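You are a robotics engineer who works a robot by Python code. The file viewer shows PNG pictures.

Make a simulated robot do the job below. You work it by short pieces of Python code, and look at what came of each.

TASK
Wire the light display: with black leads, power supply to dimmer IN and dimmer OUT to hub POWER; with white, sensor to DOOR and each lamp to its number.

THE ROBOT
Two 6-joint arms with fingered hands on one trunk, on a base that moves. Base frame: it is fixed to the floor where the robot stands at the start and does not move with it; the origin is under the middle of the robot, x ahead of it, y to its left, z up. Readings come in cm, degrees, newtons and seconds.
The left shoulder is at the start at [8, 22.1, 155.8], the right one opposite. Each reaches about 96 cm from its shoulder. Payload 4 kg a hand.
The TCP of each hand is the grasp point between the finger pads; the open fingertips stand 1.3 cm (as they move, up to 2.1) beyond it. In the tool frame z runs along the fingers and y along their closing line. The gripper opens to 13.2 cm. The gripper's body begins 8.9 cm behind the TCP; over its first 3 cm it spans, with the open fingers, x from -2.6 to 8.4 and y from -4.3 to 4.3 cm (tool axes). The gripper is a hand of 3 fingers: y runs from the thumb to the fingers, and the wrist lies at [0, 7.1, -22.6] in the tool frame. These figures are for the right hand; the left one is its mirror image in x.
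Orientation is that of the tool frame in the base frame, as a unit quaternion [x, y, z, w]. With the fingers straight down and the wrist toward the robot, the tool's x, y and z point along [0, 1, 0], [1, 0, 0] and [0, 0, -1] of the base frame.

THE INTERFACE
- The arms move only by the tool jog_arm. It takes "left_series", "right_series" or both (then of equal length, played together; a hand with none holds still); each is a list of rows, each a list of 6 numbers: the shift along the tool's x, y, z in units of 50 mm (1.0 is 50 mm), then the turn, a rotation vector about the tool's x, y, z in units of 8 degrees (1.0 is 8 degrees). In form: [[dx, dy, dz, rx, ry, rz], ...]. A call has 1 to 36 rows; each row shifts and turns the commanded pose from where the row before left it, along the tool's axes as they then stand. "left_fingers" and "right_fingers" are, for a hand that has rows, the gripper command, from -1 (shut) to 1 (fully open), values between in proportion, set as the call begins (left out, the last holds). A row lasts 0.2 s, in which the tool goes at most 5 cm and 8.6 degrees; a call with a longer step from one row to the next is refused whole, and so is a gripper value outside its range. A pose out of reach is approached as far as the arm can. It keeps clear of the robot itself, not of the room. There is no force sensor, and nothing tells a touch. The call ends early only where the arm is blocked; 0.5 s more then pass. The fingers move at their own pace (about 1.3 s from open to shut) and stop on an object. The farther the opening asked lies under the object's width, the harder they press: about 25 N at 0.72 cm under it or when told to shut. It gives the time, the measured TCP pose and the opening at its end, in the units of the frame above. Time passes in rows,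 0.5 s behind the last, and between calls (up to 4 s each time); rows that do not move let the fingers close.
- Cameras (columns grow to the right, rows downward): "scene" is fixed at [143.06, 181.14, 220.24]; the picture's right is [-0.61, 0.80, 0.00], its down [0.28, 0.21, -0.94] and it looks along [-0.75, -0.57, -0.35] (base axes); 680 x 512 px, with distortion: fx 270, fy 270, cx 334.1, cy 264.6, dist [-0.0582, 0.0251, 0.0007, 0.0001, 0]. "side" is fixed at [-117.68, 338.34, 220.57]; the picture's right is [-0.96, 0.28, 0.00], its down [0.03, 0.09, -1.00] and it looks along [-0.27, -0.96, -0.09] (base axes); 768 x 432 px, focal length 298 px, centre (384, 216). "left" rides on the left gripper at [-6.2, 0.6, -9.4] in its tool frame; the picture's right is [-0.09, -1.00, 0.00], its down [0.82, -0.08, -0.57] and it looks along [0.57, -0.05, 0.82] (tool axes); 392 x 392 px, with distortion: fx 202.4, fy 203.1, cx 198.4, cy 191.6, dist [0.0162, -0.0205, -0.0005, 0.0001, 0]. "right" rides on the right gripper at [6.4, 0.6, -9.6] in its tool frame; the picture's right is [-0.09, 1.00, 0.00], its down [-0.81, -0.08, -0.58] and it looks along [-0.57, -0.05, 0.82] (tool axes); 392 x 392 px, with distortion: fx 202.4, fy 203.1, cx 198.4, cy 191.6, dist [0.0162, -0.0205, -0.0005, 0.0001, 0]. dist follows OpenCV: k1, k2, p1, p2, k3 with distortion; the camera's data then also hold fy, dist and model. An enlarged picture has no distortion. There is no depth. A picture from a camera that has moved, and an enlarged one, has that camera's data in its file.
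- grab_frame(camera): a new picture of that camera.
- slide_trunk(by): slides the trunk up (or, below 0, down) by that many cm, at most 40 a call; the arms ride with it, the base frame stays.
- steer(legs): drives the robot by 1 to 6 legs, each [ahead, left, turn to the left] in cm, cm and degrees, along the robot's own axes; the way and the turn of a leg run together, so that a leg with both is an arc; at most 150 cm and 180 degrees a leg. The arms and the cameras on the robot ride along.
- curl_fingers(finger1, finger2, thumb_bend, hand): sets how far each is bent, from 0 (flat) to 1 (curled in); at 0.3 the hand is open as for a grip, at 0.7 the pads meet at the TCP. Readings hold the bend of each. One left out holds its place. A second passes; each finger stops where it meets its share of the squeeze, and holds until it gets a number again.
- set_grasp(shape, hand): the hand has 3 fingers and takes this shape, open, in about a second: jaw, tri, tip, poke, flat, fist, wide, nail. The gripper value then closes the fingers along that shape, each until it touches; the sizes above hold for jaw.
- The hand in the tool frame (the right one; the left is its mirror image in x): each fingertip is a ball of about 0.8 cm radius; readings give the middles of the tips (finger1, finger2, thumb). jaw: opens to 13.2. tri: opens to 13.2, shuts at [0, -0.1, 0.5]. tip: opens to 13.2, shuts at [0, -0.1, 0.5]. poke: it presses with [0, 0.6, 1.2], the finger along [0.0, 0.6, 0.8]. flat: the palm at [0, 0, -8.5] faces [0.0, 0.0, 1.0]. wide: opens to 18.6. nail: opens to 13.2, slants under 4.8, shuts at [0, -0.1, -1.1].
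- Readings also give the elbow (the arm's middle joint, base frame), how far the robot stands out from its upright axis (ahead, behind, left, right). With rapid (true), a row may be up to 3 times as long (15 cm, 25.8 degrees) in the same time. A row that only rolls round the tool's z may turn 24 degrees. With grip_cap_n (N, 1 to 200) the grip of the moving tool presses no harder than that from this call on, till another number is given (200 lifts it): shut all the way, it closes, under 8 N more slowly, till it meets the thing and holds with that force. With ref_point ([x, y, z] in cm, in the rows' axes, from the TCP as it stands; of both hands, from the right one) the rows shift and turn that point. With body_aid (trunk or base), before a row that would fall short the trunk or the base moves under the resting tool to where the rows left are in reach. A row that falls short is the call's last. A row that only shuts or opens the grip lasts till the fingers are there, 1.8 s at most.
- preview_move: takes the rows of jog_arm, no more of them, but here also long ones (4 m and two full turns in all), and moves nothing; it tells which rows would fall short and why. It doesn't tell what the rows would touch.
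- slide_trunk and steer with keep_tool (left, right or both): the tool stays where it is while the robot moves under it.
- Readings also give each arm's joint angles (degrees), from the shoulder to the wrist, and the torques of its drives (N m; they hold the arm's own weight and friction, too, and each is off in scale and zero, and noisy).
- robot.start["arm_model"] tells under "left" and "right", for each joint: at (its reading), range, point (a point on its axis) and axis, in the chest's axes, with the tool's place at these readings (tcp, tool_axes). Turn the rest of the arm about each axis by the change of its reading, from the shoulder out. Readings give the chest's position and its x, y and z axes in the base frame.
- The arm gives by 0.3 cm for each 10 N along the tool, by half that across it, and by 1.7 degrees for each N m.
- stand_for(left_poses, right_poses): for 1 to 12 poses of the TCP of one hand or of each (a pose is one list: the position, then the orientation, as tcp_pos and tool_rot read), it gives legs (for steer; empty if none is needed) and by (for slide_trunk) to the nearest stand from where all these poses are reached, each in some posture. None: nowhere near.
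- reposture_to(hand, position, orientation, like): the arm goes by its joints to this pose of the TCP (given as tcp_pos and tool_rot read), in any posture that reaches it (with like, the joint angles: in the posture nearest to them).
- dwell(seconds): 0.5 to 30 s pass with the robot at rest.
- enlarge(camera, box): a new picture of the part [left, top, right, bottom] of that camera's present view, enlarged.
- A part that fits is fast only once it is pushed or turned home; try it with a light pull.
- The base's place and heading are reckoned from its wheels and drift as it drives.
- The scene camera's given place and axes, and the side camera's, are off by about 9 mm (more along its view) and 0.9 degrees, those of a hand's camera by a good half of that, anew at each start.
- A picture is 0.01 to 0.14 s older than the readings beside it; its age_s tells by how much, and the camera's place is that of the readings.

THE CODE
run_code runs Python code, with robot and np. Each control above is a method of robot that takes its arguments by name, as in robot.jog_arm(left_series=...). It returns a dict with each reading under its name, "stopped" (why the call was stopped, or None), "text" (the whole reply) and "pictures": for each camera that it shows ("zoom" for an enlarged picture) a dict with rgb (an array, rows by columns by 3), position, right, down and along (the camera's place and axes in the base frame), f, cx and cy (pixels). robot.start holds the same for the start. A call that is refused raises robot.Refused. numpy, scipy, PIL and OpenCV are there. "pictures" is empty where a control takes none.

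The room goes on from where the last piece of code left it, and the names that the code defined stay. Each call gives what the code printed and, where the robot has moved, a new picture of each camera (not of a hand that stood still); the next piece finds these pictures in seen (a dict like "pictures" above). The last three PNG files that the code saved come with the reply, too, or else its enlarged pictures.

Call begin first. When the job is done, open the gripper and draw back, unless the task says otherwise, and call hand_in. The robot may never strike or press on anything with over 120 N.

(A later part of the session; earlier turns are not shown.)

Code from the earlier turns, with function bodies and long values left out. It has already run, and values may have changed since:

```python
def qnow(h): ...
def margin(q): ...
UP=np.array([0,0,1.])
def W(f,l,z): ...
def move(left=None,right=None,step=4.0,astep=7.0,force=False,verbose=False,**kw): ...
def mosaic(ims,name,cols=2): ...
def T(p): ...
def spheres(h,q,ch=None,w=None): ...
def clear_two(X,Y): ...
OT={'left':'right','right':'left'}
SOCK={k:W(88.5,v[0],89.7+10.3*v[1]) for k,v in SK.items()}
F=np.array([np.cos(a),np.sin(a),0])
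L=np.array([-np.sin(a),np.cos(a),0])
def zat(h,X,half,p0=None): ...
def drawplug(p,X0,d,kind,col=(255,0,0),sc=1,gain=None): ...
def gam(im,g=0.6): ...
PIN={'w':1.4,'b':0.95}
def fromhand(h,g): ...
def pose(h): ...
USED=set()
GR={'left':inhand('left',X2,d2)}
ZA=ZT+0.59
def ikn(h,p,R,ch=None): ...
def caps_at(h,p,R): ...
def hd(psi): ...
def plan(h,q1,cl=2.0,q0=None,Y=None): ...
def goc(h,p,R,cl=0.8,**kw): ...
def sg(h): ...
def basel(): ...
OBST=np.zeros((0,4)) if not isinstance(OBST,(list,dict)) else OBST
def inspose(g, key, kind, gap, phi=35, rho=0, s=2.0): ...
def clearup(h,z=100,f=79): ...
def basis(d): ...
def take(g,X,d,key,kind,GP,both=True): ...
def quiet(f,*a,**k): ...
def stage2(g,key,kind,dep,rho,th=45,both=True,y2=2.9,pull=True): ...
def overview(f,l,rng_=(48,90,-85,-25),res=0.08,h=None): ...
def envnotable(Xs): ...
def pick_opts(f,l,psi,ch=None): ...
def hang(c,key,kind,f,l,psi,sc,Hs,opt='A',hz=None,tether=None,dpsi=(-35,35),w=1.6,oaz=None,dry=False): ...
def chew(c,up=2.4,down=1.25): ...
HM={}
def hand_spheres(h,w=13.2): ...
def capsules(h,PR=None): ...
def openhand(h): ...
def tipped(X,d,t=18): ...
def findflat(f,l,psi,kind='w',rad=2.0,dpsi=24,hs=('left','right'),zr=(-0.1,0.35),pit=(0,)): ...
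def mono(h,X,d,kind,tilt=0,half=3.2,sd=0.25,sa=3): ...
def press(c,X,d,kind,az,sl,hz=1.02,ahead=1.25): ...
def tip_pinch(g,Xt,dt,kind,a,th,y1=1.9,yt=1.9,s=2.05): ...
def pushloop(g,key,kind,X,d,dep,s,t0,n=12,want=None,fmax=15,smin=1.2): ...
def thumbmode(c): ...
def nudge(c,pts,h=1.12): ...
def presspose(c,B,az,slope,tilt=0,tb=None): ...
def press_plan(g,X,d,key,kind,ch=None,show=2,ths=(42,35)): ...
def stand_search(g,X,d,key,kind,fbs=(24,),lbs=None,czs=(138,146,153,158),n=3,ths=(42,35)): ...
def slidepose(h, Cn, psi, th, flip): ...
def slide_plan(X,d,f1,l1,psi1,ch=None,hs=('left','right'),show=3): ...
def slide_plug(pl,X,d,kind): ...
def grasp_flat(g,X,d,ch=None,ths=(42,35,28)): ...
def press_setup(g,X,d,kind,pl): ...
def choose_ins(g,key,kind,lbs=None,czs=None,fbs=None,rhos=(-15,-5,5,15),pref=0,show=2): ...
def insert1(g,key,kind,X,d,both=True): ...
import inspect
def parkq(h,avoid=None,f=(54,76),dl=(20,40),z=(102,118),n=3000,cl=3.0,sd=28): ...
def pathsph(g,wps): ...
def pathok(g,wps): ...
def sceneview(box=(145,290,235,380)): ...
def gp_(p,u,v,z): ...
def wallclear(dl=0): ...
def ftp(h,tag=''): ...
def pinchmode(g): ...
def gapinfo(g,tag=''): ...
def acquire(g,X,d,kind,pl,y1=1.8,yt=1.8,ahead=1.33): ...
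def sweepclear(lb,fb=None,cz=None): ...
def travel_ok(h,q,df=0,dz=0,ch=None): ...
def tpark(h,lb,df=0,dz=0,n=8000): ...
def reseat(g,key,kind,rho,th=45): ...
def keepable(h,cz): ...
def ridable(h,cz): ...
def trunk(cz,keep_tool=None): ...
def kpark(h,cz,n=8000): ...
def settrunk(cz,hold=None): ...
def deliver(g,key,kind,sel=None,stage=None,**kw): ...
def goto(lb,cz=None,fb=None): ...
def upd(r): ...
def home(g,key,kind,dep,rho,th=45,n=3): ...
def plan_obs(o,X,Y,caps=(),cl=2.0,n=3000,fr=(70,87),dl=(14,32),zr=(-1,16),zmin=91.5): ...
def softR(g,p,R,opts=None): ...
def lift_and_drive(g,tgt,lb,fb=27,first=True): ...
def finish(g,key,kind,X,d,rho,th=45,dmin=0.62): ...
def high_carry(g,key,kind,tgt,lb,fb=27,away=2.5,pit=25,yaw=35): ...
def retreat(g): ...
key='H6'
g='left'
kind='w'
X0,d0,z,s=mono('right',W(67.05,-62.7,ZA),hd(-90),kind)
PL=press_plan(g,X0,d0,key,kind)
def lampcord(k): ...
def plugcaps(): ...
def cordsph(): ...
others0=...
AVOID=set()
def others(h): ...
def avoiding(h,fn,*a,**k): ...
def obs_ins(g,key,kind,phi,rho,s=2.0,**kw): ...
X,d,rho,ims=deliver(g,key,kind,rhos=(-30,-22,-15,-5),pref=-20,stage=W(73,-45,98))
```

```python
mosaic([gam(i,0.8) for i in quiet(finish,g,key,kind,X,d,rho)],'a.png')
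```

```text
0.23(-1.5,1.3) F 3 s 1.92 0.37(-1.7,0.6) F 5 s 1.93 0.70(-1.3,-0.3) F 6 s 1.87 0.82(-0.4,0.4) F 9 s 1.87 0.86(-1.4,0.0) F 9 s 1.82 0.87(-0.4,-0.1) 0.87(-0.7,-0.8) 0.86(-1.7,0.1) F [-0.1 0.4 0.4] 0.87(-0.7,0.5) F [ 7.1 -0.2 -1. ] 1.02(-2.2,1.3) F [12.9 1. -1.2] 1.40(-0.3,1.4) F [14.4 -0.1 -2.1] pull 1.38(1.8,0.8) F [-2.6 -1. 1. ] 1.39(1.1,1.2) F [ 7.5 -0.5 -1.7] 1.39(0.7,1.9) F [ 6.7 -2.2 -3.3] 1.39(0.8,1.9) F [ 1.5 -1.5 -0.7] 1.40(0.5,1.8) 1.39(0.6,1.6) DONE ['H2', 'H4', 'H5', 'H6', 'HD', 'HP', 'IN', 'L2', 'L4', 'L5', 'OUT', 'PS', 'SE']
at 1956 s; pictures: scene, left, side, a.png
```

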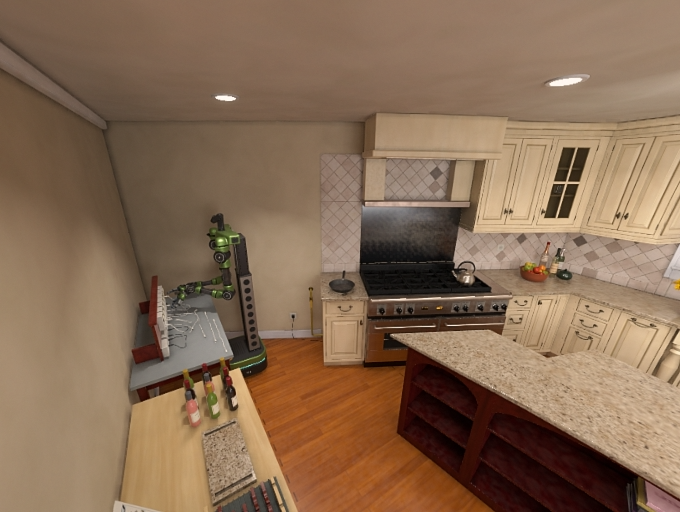

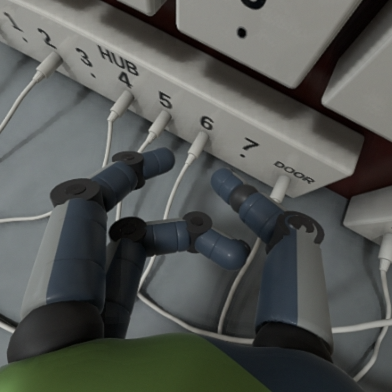

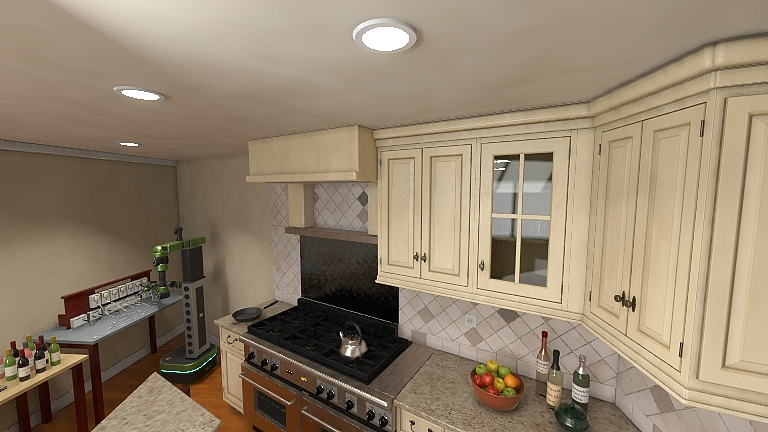

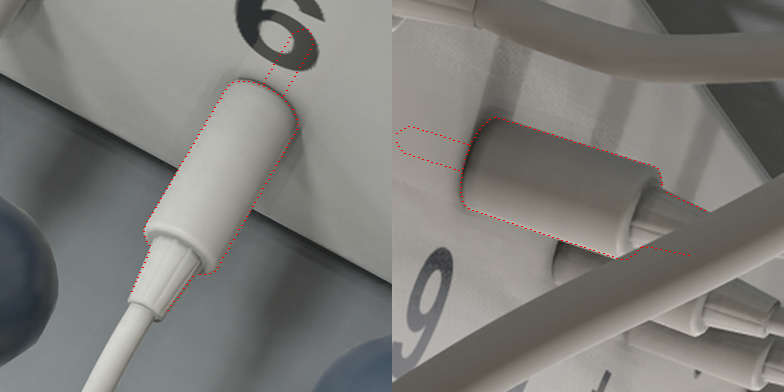

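```python
ims=[gam(i,0.8) for i in quiet(reseat,g,key,kind,rho)]; mosaic(ims,'a.png')
retreat(g); goto(-17,156,27)
im1=overview(67,-8,(48,90,-45,25),0.08,h='left'); mosaic([im1],'b.png')
```

```text
1.39(0.5,1.6) 1.40(0.5,1.7) 1.40(0.9,1.1) F [ 2.8 -0.7 -0.3] 1.39(-0.4,1.3) F [6.4 1.5 0. ] 1.40(-0.1,1.5) F [12.7 1.1 -0.9] 1.40(-0.5,0.8) F [5.9 1.6 1.2] 1.40(-0.9,0.3) 1.39(-1.1,0.4) DONE ['H2', 'H4', 'H5', 'H6', 'HD', 'HP', 'IN', 'L2', 'L4', 'L5', 'OUT', 'PS', 'SE']
clearup goal not clear [ 22.58 -23.82 117.17  99.71 -44.09 148.48] env 0.5 two 9.1
stand (array([ 27.08, -16.66, 155.91]), np.float64(-1.1512724621748989))
at 1980 s; pictures: scene, right, left, side, a.png, b.png
```

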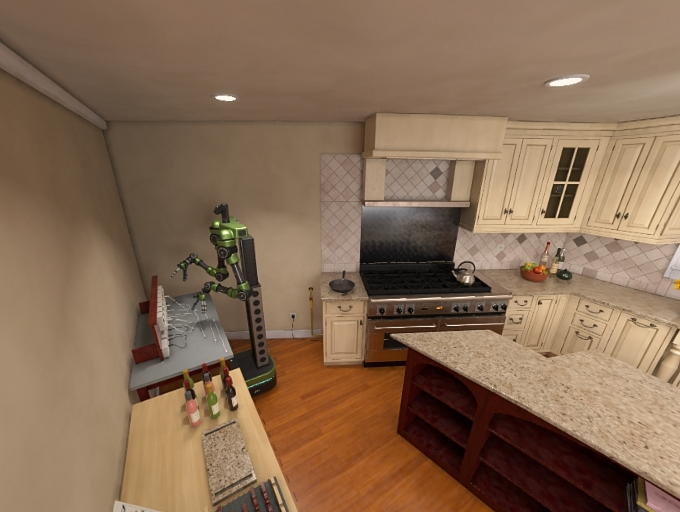

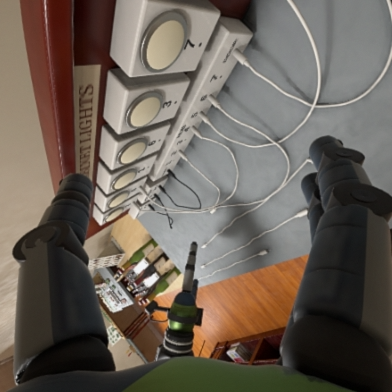

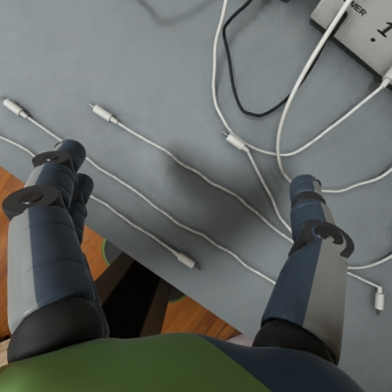

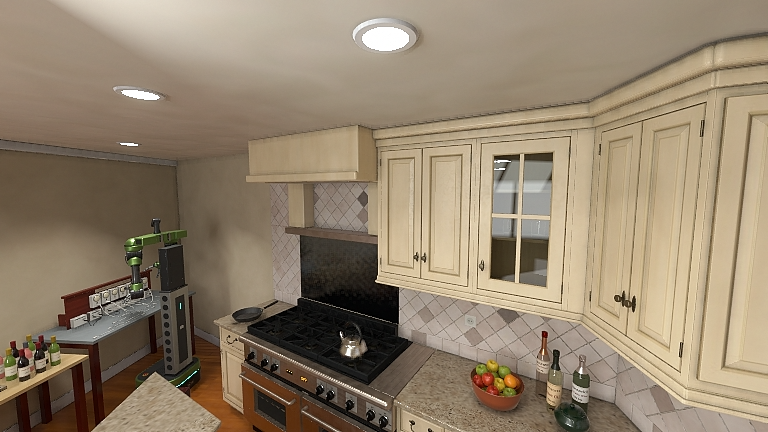

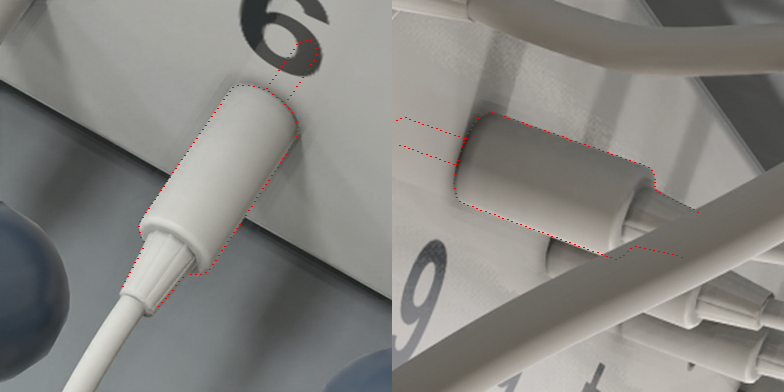

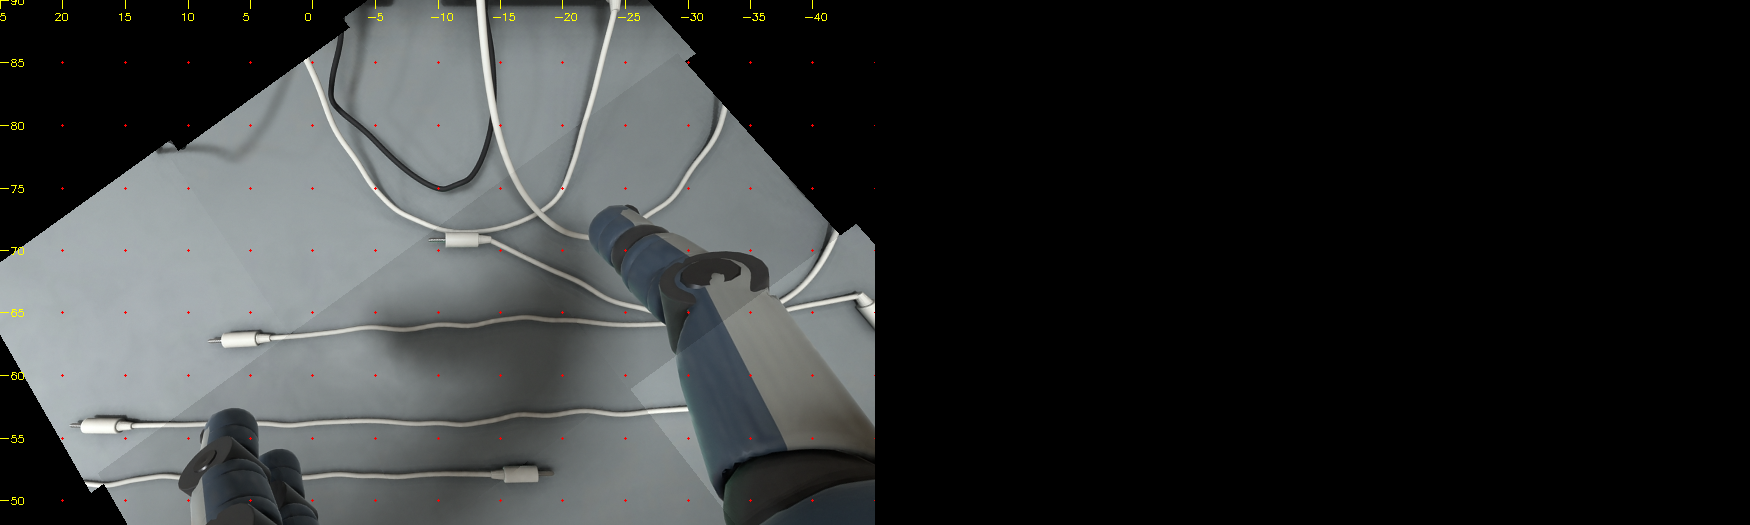

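```python
key='L6'; g='right'; c='left'; kind='w'
X0,d0,z,s=mono('left',W(70.8,-10.5,ZA),hd(90),kind)
PL=press_plan(g,X0,d0,key,kind)
X,d,ims=acquire(g,X0,d0,kind,PL[0],y1=1.7,yt=1.8)
mosaic(ims,'a.png')
```

```text
left mono [ 70.87 -10.68  85.55] [89.73  0.  ] 0.59
right th 42 [-19.  13.  59.  48. -96.  33.] | press az 315 slope 52 [  9.   2.  69.  50. -92.  15.] two 2.9 env 2.1 arm 11.8 cross 37
right th 42 [-19.  13.  59.  48. -96.  33.] | press az 315 slope 40 [ 14.   2.  63.  57. -91.  -1.] two 2.9 env 1.4 arm 13.9 cross 39
right mono [ 70.72 -10.58  85.55] [90.28  0.  ] 0.76
left mono [ 70.68 -10.6   85.55] [90.39  0.  ] 0.73
left mono [ 70.69 -10.57  85.55] [90.34  0.  ] 0.74
press F [ 0.3 -0.3 -2.8] ball h 1.38
right mono [ 70.67 -10.51  85.51] [ 90.8 -18. ] 0.78
tilt -15 s 0.80
right mono [ 70.65 -10.44  85.51] [ 90.75 -18.  ] 0.74
ball h [1.11 1.5 ]
gap 2.43
shut y1 1.15 yt -0.94 gap 2.43
lifted y1 0.90 yt -1.30 gap 2.46
again y1 1.44 yt -0.73 gap 2.48
held [ 1.82 -0.45  1.86] [ 0.55 -0.46  0.69] 0.57 [np.float64(0.57), np.float64(0.57), np.float64(0.57), np.float64(0.57), np.float64(0.57)] [-5.24  3.23  3.63 -2.16 -1.05 -0.17 -1.9   1.37  0.25]
s [5.24 2.16 1.9 ] r [4.86 1.07 1.39] out 0.01 theta 45 skew -6 gap 2.48
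end y1 1.44 yt -0.78 gap 2.50
at 2007 s; pictures: scene, right, left, side, a.png
```

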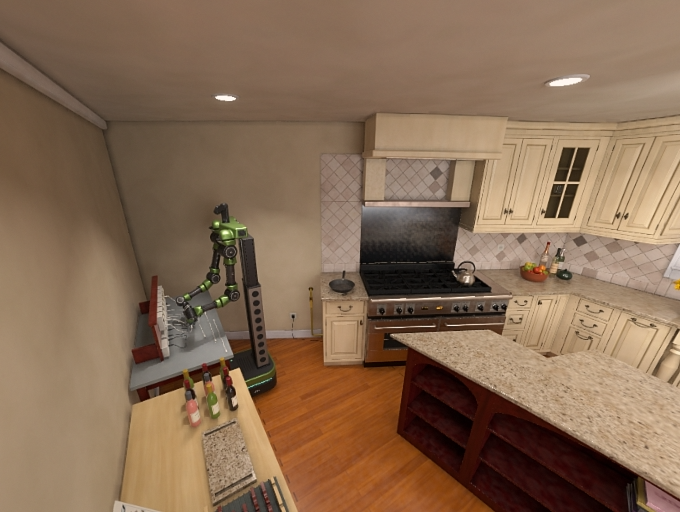

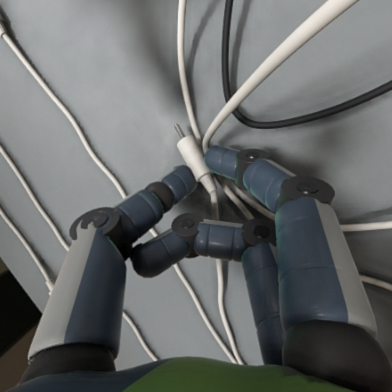

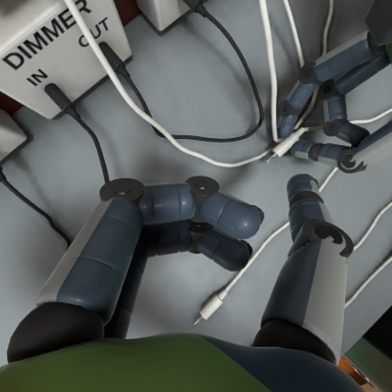

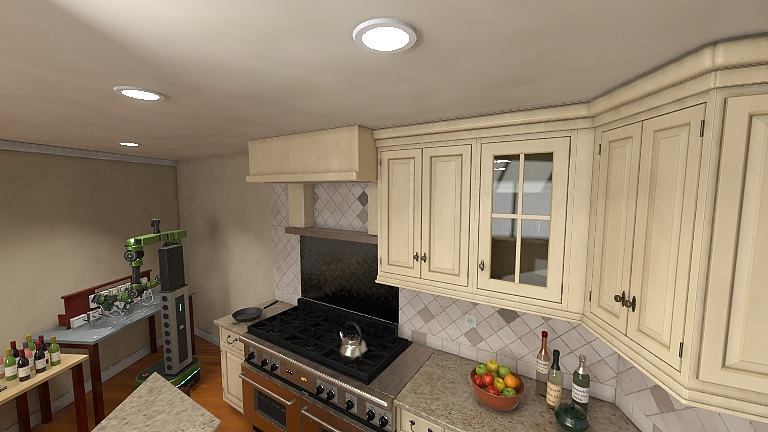

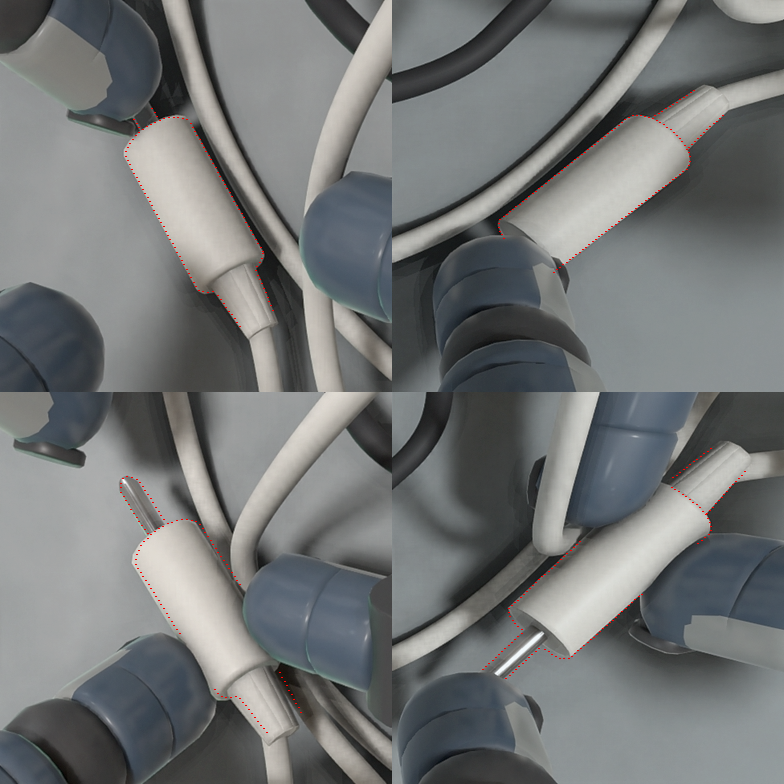

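```python
ims=[]
for dp in (2*UP-2*L,2.5*UP-1.5*L,2.5*UP-1*L-1*F):
    P,R=pose(g); p=P+dp; move(**{g:[(p,softR(g,p,R))]},step=0.8,astep=4); gapinfo(g)
    Xh,dh=fromhand(g,GR[g]); ims+=[gam(zat(k,Xh-2*dh,6)['rgb'],0.8) for k in (g,c)]
mosaic(ims,'a.png')
```

```text
y1 1.44 yt -0.78 gap 2.50
 y1 1.44 yt -0.78 gap 2.50
 y1 1.44 yt -0.78 gap 2.50
at 2011 s; pictures: scene, right, side, a.png
```

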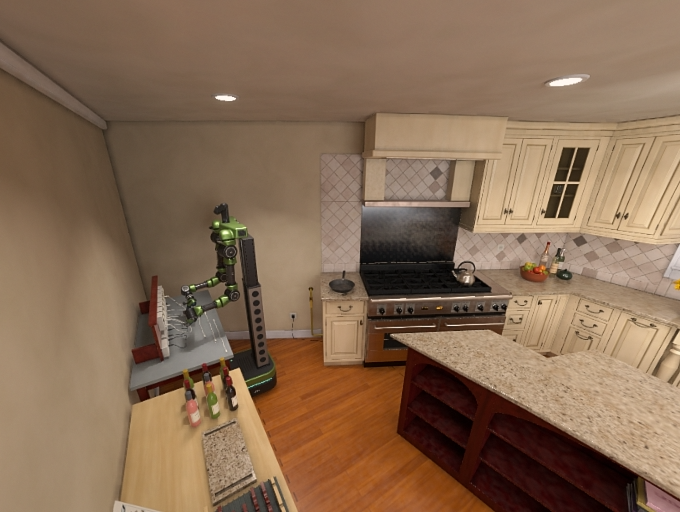

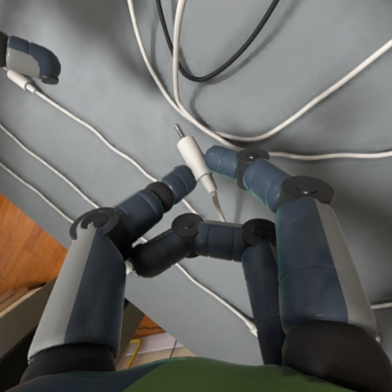

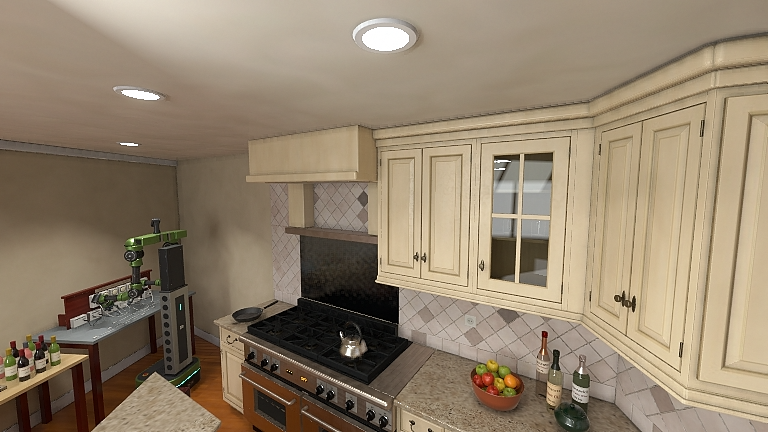

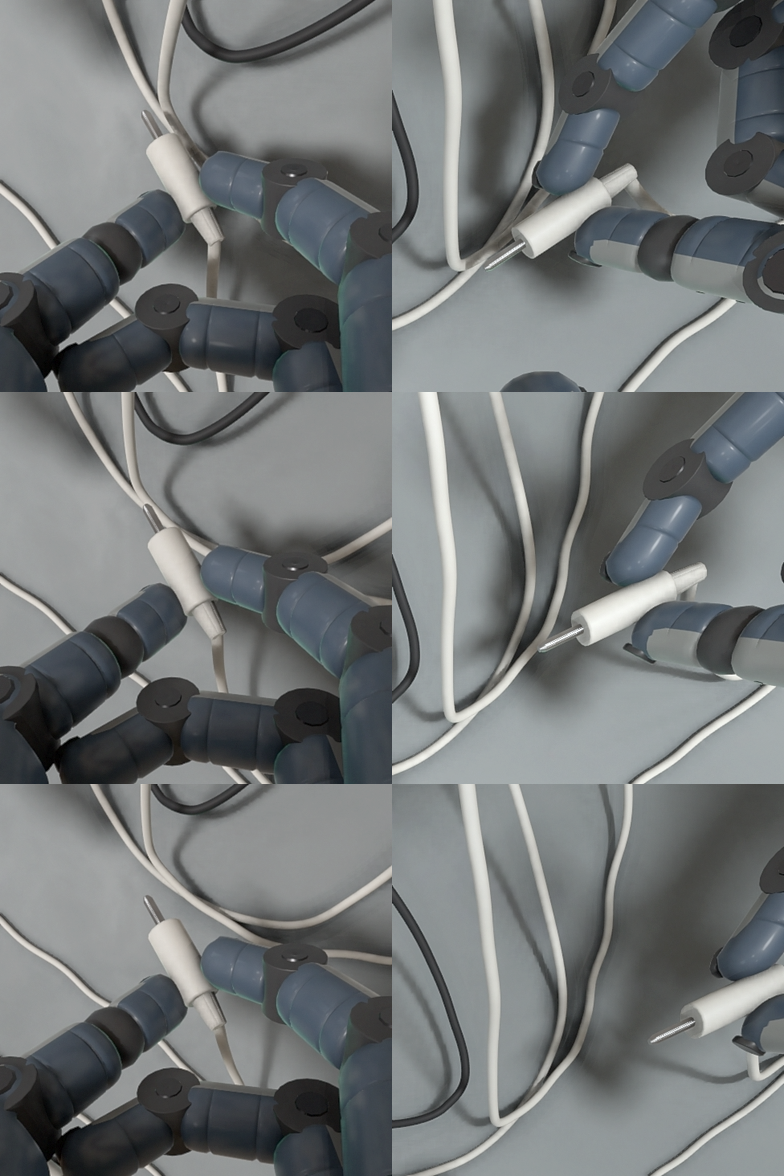

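```python
high_carry(g,key,kind,W(70,-22,105),basel(),away=0)
X,d,rho,ims=deliver(g,key,kind,rhos=(-15,-5,5),czs=(148,152,156),pref=-5,stage=W(73,-27,105)); gapinfo(g)
mosaic(ims,'a.png')
```

```text
clearup goal not clear [  15.69   -8.48  110.63   54.53 -116.43   35.36] env 4.7 two 7.7
 y1 1.44 yt -0.78 gap 2.50
ins fb 27 lb -16 cz 152 rho -5 [-12.  -7. 103.  27. -33. 103.] plugs 9.1 env 4.3
ins fb 27 lb -16 cz 148 rho -5 [-12.  -6. 109.  23. -39. 108.] plugs 9.1 env 4.3
obs 343 [array([ 84., -11., 105.]), array([ 80.,  -6., 101.])]
held [ 1.84 -0.47  1.92] [ 0.62 -0.4   0.67] 0.64 [np.float64(0.64), np.float64(0.64), np.float64(0.64)] [-5.47  3.05  3.54 -2.12 -1.26 -0.   -1.99  1.23  0.23]
s [5.47 2.12 1.99] r [4.67 1.26 1.25] out 0.11 theta 43 skew -3 gap 2.50
tip [-2.44 -0.17 -0.07] ang [-4.6 2.5] s 0.63 lm [2, 4] slip [ 0. 0. -0.02] t 2026.1 tip [-1.04 0.17 -0.06] ang [-0. -0.5] s 0.59 lm [3, 2] slip [-0.02 -0.01 0.08] t 2027.1 tip [-0.45 0.02 0.06] ang [ 0.2 -0.2] s 0.59 lm [4, 3] slip [ 0.01 0.01 -0.05] t 2027.8 tip [-0.24 0.01 -0. ] ang [-0.2 -0.1] s 0.59 lm [4, 5] slip [ 0.01 -0.01 0. ] t 2028.4
 y1 1.44 yt -0.78 gap 2.50
at 2028 s; pictures: scene, right, left, side, a.png
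```

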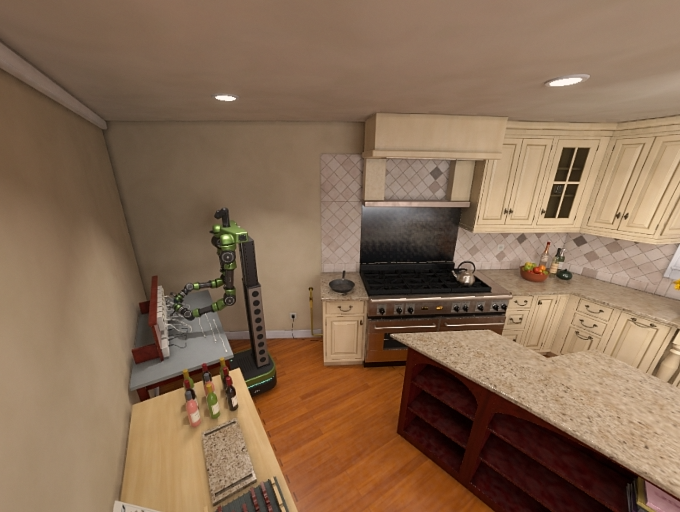

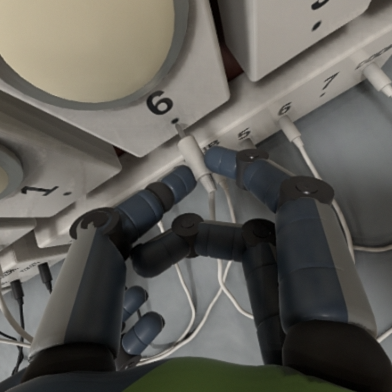

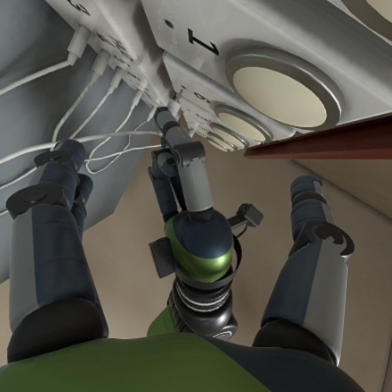

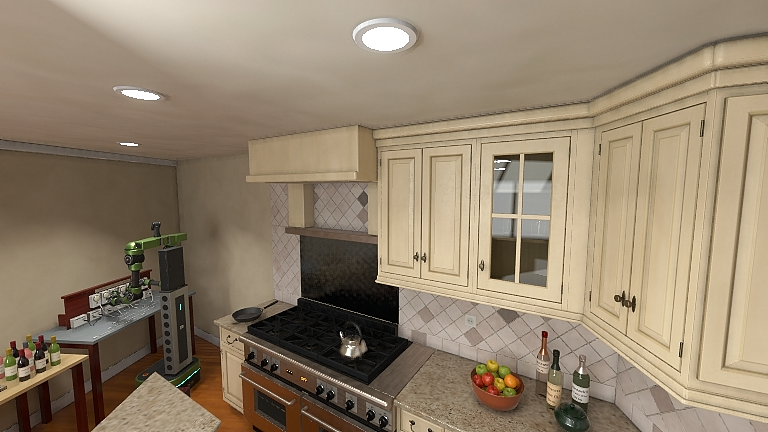

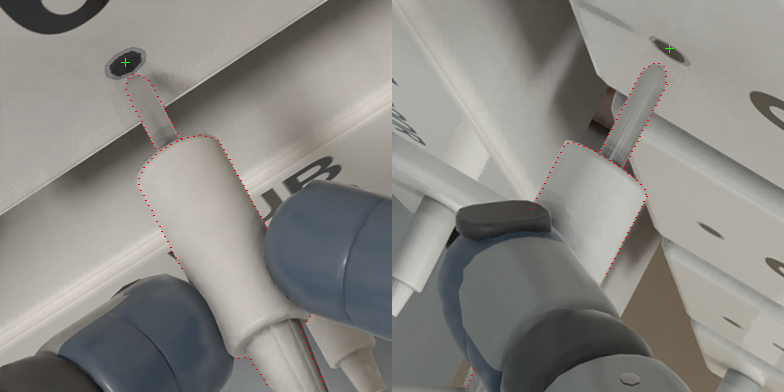

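```python
mosaic([gam(i,0.8) for i in quiet(finish,g,key,kind,X,d,rho)],'a.png')
```

```text
0.26(0.9,-0.4) F 1 s 2.07 0.36(1.0,-0.2) F 3 s 2.03 0.69(0.6,0.8) F 4 s 2.03 0.77(1.1,0.4) F 6 s 2.03 0.86(1.6,0.6) F 10 s 1.86 0.86(-0.2,1.9) 0.89(-0.1,1.3) 0.86(-0.1,1.9) F [ 3.9 0.4 -1.6] 0.87(0.5,1.0) F [ 8.8 0.1 -1.9] 1.01(0.0,0.9) F [14.6 0.5 -2.9] 1.40(-1.7,0.1) F [16.6 0.6 -2. ] pull 1.42(0.8,1.4) F [-2.8 -0.1 -0.7] 1.35(-1.7,0.4) F [ 5.8 1.3 -0.9] 1.38(1.7,1.4) F [10.1 -1.6 -4.1] 1.41(1.4,1.9) F [13.9 0.6 -4.1] 1.38(1.3,1.7) F [14.9 0.9 -4.3] 1.44(1.4,1.1) F [10.5 1. -1.6] 1.45(1.4,1.1) F [ 9. 1. -2.1] 1.40(-1.2,-0.4) 1.37(-1.0,0.0) DONE ['H2', 'H4', 'H5', 'H6', 'HD', 'HP', 'IN', 'L2', 'L4', 'L5', 'L6', 'OUT', 'PS', 'SE']
at 2050 s; pictures: scene, right, side, a.png
```

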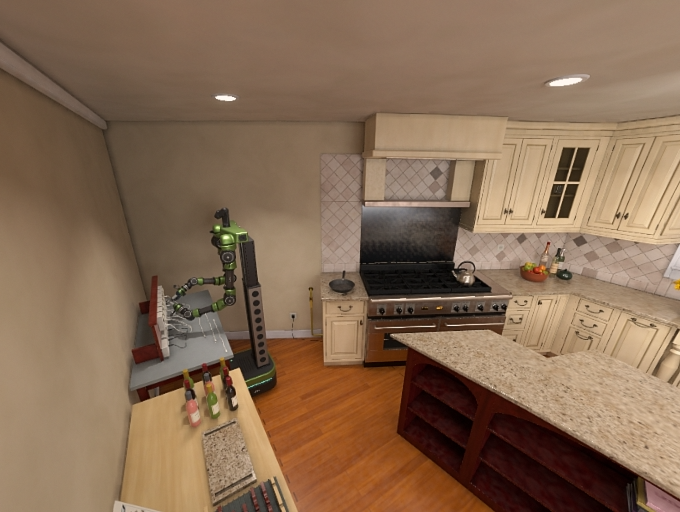

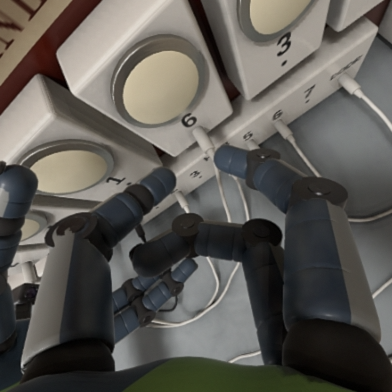

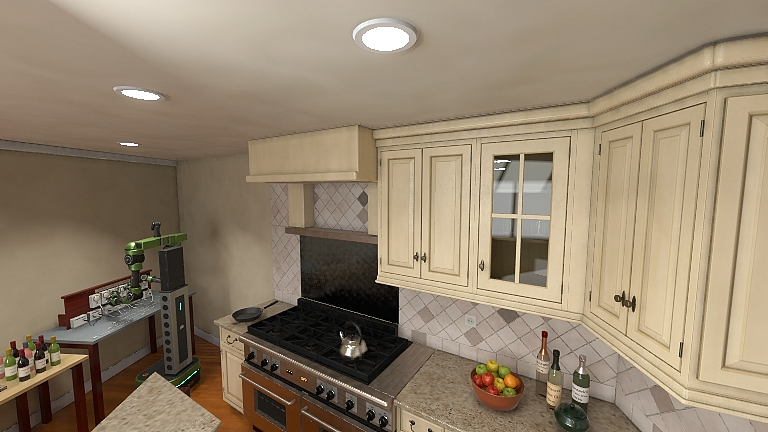

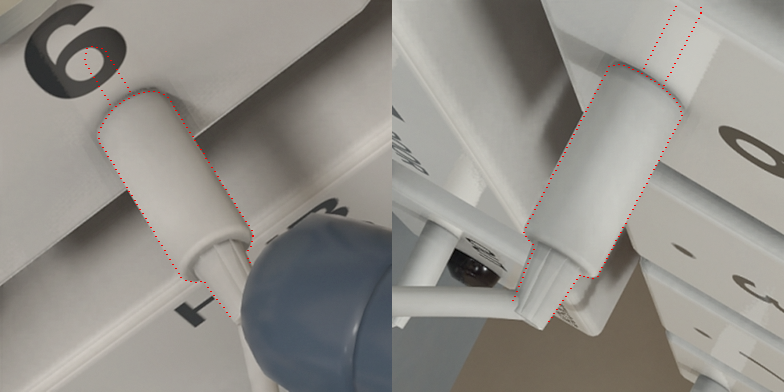

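```python
def retreat(g):
    P,R=pose(g); t=T(P); clearup(g,max(103,t[2]+6),73); openhand(g); o=OT[g]; P,R=pose(o)
    def back():
        best=None
        for dp in (4*UP-3*F,-3*R[:,2]+4*UP-2*F,-3*R[:,2]+2*UP,5*UP-1*F,2*UP-5*F):
            q=ikn(o,P+dp,R)
            if q is not None and margin(q)>2:
                w=pathok(o,[(P+dp,R)])
                if w>1 and (best is None or w>best[0]+0.3): best=(w,dp)
        if best: move(**{o:[(P+best[1],R)]},step=2)
        if not travel_ok(o,qnow(o)): tpark(o,basel())
    avoiding(o,back)
retreat(g); goto(-40,156,27)
im2=overview(64,-40,(48,90,-75,-5),0.08,h='right')
mosaic([im2],'a.png'); mosaic([sceneview()],'b.png')
```

```text
stand (array([ 27.02, -39.84, 155.82]), np.float64(-0.9648648821681808))
at 2059 s; pictures: scene, right, left, side, a.png, b.png
```

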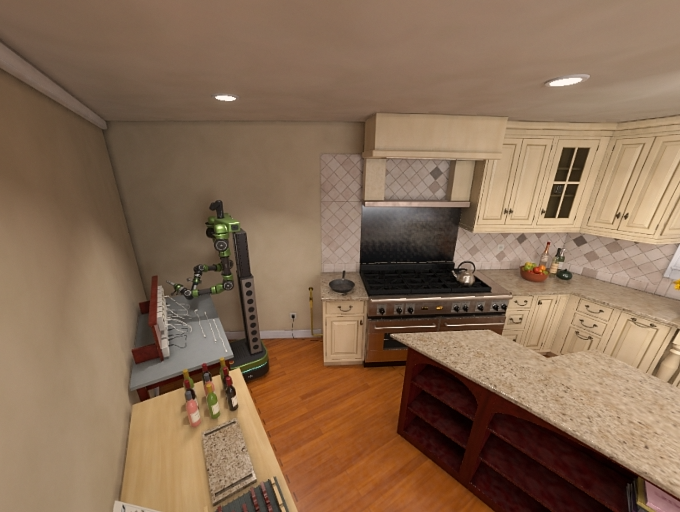

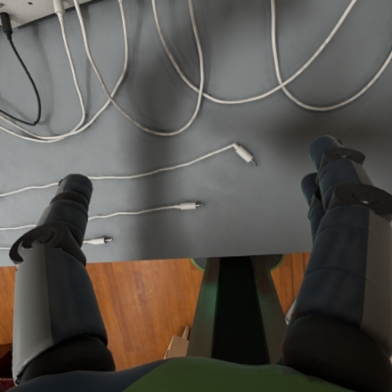

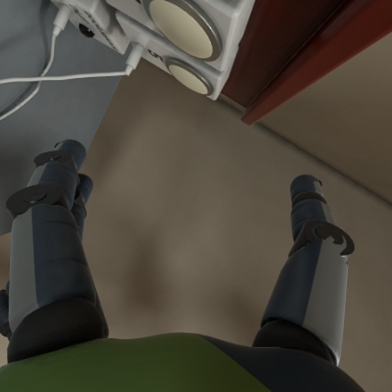

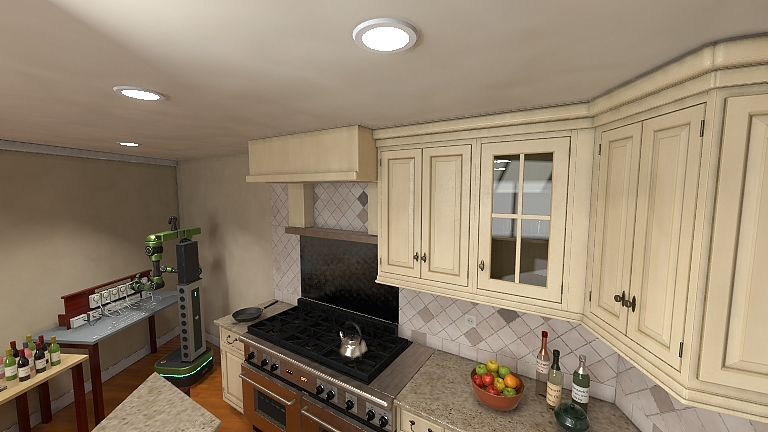

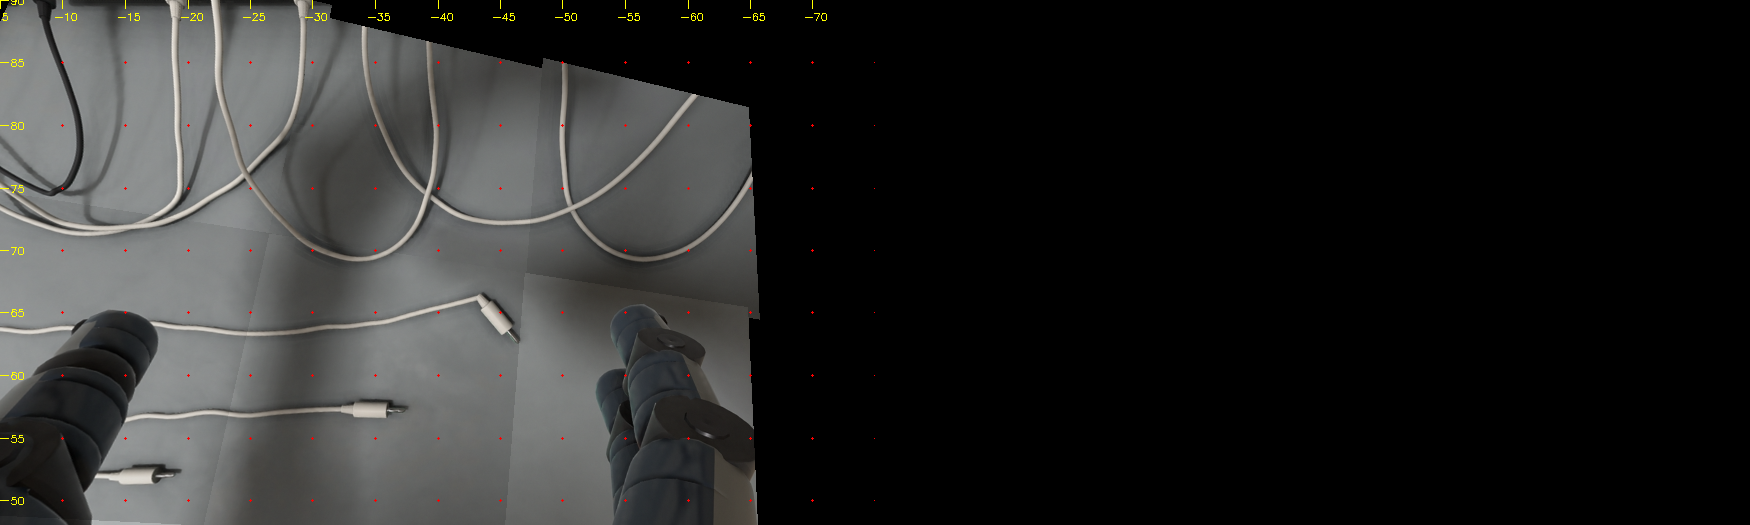

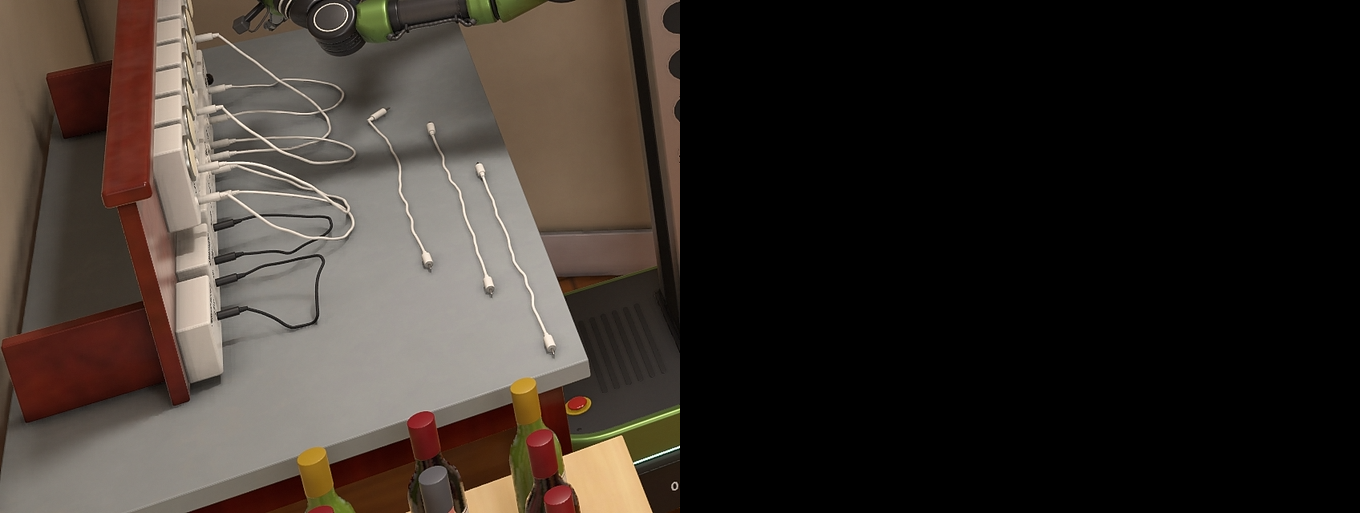

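```python
key='H7'; g='left'; c='right'; kind='w'
X0,d0,z,s=mono('right',W(63.5,-45.7,ZA),hd(-140),kind)
out=stand_search(g,X0,d0,key,kind,fbs=(24,27),lbs=(-40,-33,-26,-20),czs=(150,156,158))
mosaic([drawplug(z,X0,d0,kind)],'a.png')
```

```text
right mono [ 63.64 -45.53  85.55] [-139.66    0.  ] 0.73
left grasp stands 4 with press 4
 11.5 (27, -33, 158) th 42 [-32.  30.  29.  26. -99.  -7.] | az 25 sl 52 [ 25. -15.  82.  51. -87.  13.] two 3.5 env 2.1 arm 10.6 cross 28
 9.5 (24, -33, 158) th 35 [-33.  31.  29.  22. -97.  -3.] | az 25 sl 52 [ 22. -11.  79.  52. -86.  15.] two 3.5 env 2.1 arm 9.3 cross 27
 8.4 (27, -26, 156) th 35 [-41.  34.  29.  26. -96.   5.] | az 25 sl 52 [ 38. -11.  83.  46. -99.   8.] two 3.5 env 2.1 arm 9.3 cross 27
at 2059 s; pictures: a.png
```

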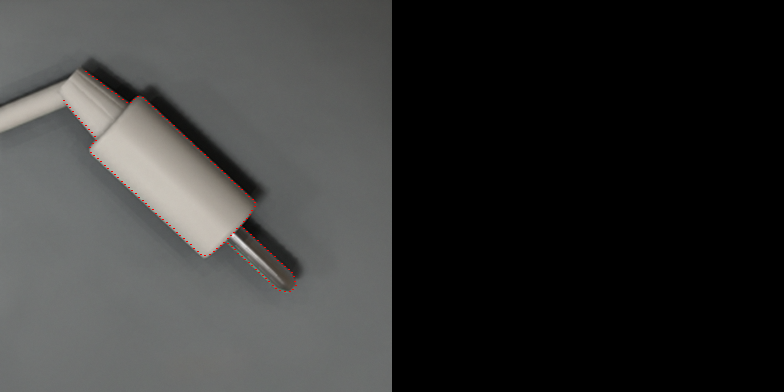

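```python
goto(-33,158,27)
PL=press_plan(g,X0,d0,key,kind)
HM0=dict(HM); HM[g]='pinchc'; print('cord clearance',clear_two(spheres(g,PL[0][5],None,2.4),cordsph())); HM[c]='press'; print(clear_two(spheres(c,PL[0][6]),cordsph())); HM.clear(); HM.update(HM0)
X,d,ims=acquire(g,X0,d0,kind,PL[0])
mosaic(ims,'a.png')
```

```text
stand (array([ 26.99, -33.04, 157.84]), np.float64(-0.9052955934337532))
reloc poor right 0
reloc poor left 2
left th 42 [ -32.   29.   30.   26. -100.   -7.] | press az 25 slope 52 [ 25. -15.  83.  51. -88.  13.] two 3.5 env 2.1 arm 10.6 cross 28
left th 42 [ -32.   29.   30.   26. -100.   -7.] | press az 25 slope 64 [ 18. -13.  86.  44. -90.  29.] two 3.3 env 2.7 arm 8.6 cross 26
cord clearance 4.516515300760894
6.059454731289565
left mono [ 63.52 -45.45  85.55] [-139.97    0.  ] 0.77
right mono [ 63.69 -45.54  85.55] [-139.34    0.  ] 0.67
right mono [ 63.69 -45.44  85.55] [-139.72    0.  ] 0.72
press F [ 1.4  0.  -3.4] ball h 1.07
left mono [ 63.47 -45.64  85.51] [-135.62  -17.98] 0.78
tilt -19 s 0.67
left mono [ 63.59 -45.56  85.51] [-137.2  -18. ] 0.78
ball h [1.55 1.29]
gap 2.73
shut y1 0.82 yt -1.60 gap 2.73
lifted y1 0.74 yt -1.52 gap 2.53
again y1 1.11 yt -0.96 gap 2.39
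held [-1.62 -0.62  1.96] [-0.56 -0.41  0.72] 0.65 [np.float64(0.65), np.float64(0.65), np.float64(0.65), np.float64(0.65), np.float64(0.65)] [-5.41 -2.93  3.4  -1.91  1.14 -0.05 -1.83 -1.23  0.26]
s [5.41 1.91 1.83] r [4.49 1.15 1.25] out 0.10 theta 47 skew -2 gap 2.39
Traceback (most recent call last):
  File "code215", line 22, in acquire
    P,R=pose(c); goc(c,P-4*R[:,2]+4*UP,R,0.5); gapinfo(g,'end'); return X,d,[gam(i,0.8) for i in ims[1:]+im2]
                 ~~~^^^^^^^^^^^^^^^^^^^^^^^^^
  File "code84", line 29, in goc
    return move(**{h:[(p,R)]},**kw) if ok else go(h,p,R,cl,**kw)
                                               ~~^^^^^^^^^^^^^^^
  File "code19", line 50, in go
    wps=jpath(h,plan(h,q1,cl)); wps[-1]=(np.asarray(p,float),R)
                ~~~~^^^^^^^^^
  File "code84", line 9, in plan
    if not okq(h,q1,Y,cl): raise RuntimeError('goal not clear %s env %.1f two %.1f'%(q1,clear_env(X1_),clear_two(X1_,Y)))
                           ^^^^^^^^^^^^^^^^^^^^^^^^^^^^^^^^^^^^^^^^^^^^^^^^^^^^^^^^^^^^^^^^^^^^^^^^^^^^^^^^^^^^^^^^^^^^^^
RuntimeError: goal not clear [  32.11  -22.75  103.96   49.31 -101.96   18.78] env -0.9 two 5.5
at 2096 s; pictures: scene, right, left, side, 5110_zoom.png, 5117_zoom.png, 5119_zoom.png
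```

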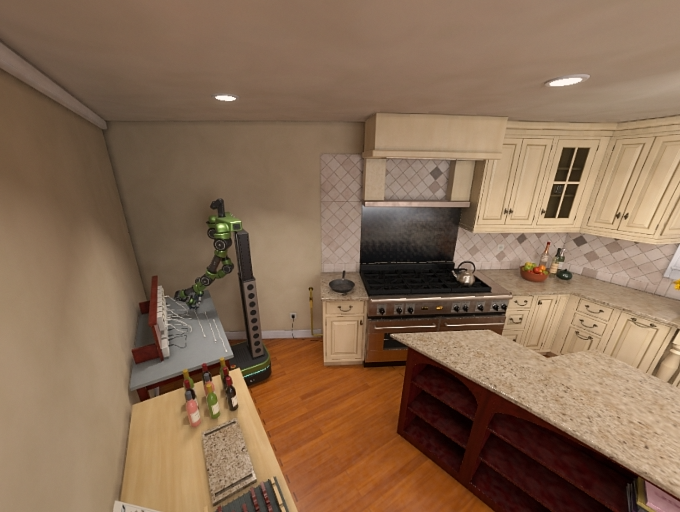

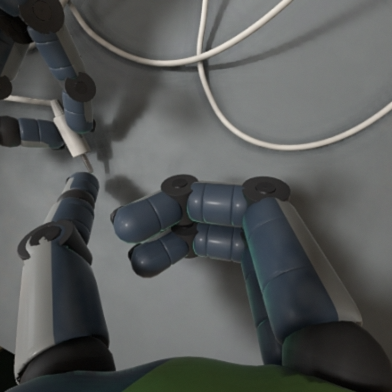

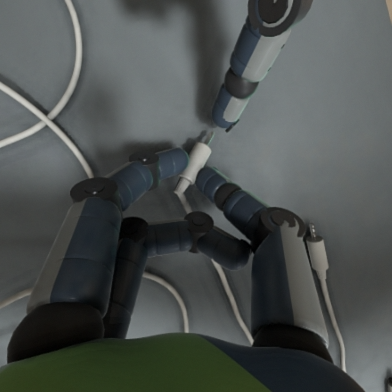

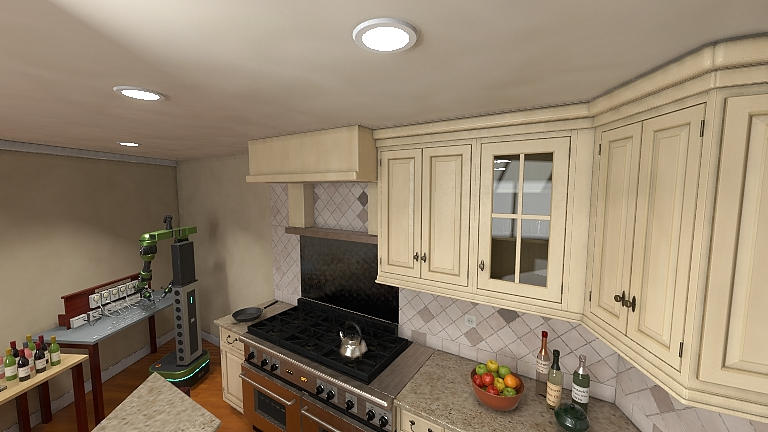

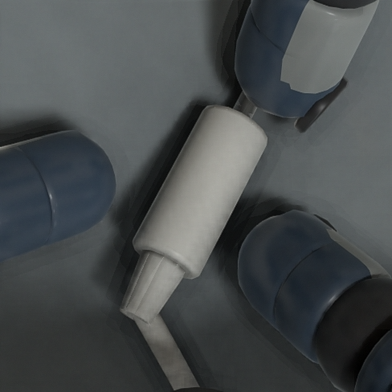

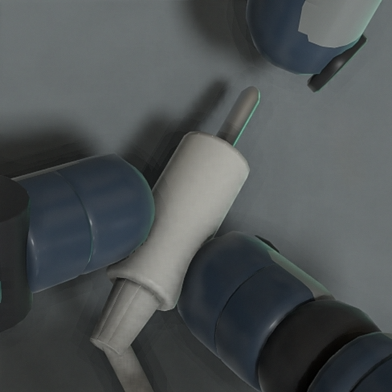

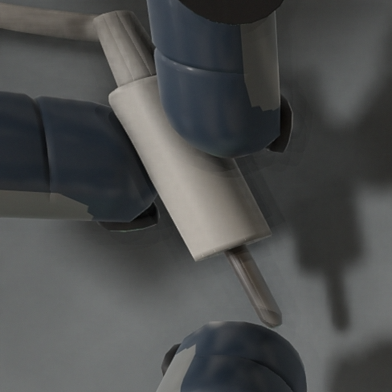

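```python
def backoff(c):
    P,R=pose(c); s_=sg(c)
    for dp in (-4*R[:,2]+4*UP,4*s_*L+5*UP,5*s_*L+5*UP+2*F,3*s_*L+4*UP+3*F):
        q=ikn(c,P+dp,R)
        if q is not None and margin(q)>2 and pathok(c,[(P+dp,R)])>0.5: return move(**{c:[(P+dp,R)]},step=2)
    raise RuntimeError('no backoff')
src=inspect.getsource(acquire).replace("P,R=pose(c); goc(c,P-4*R[:,2]+4*UP,R,0.5);","backoff(c);"); exec(src)
backoff(c); gapinfo(g); print(T(pose(c)[0]))
parkq(c,f=(58,74),dl=(20,36),z=(101,116),n=8000); openhand(c)
high_carry(g,key,kind,W(66,-47,99),basel(),away=0,pit=30,yaw=55)
mosaic([sceneview()],'a.png')
```

```text
y1 1.11 yt -0.96 gap 2.39
[ 64.72 -57.88  93.25]
 y1 1.11 yt -1.03 gap 2.46
at 2107 s; pictures: scene, right, left, side, a.png
```

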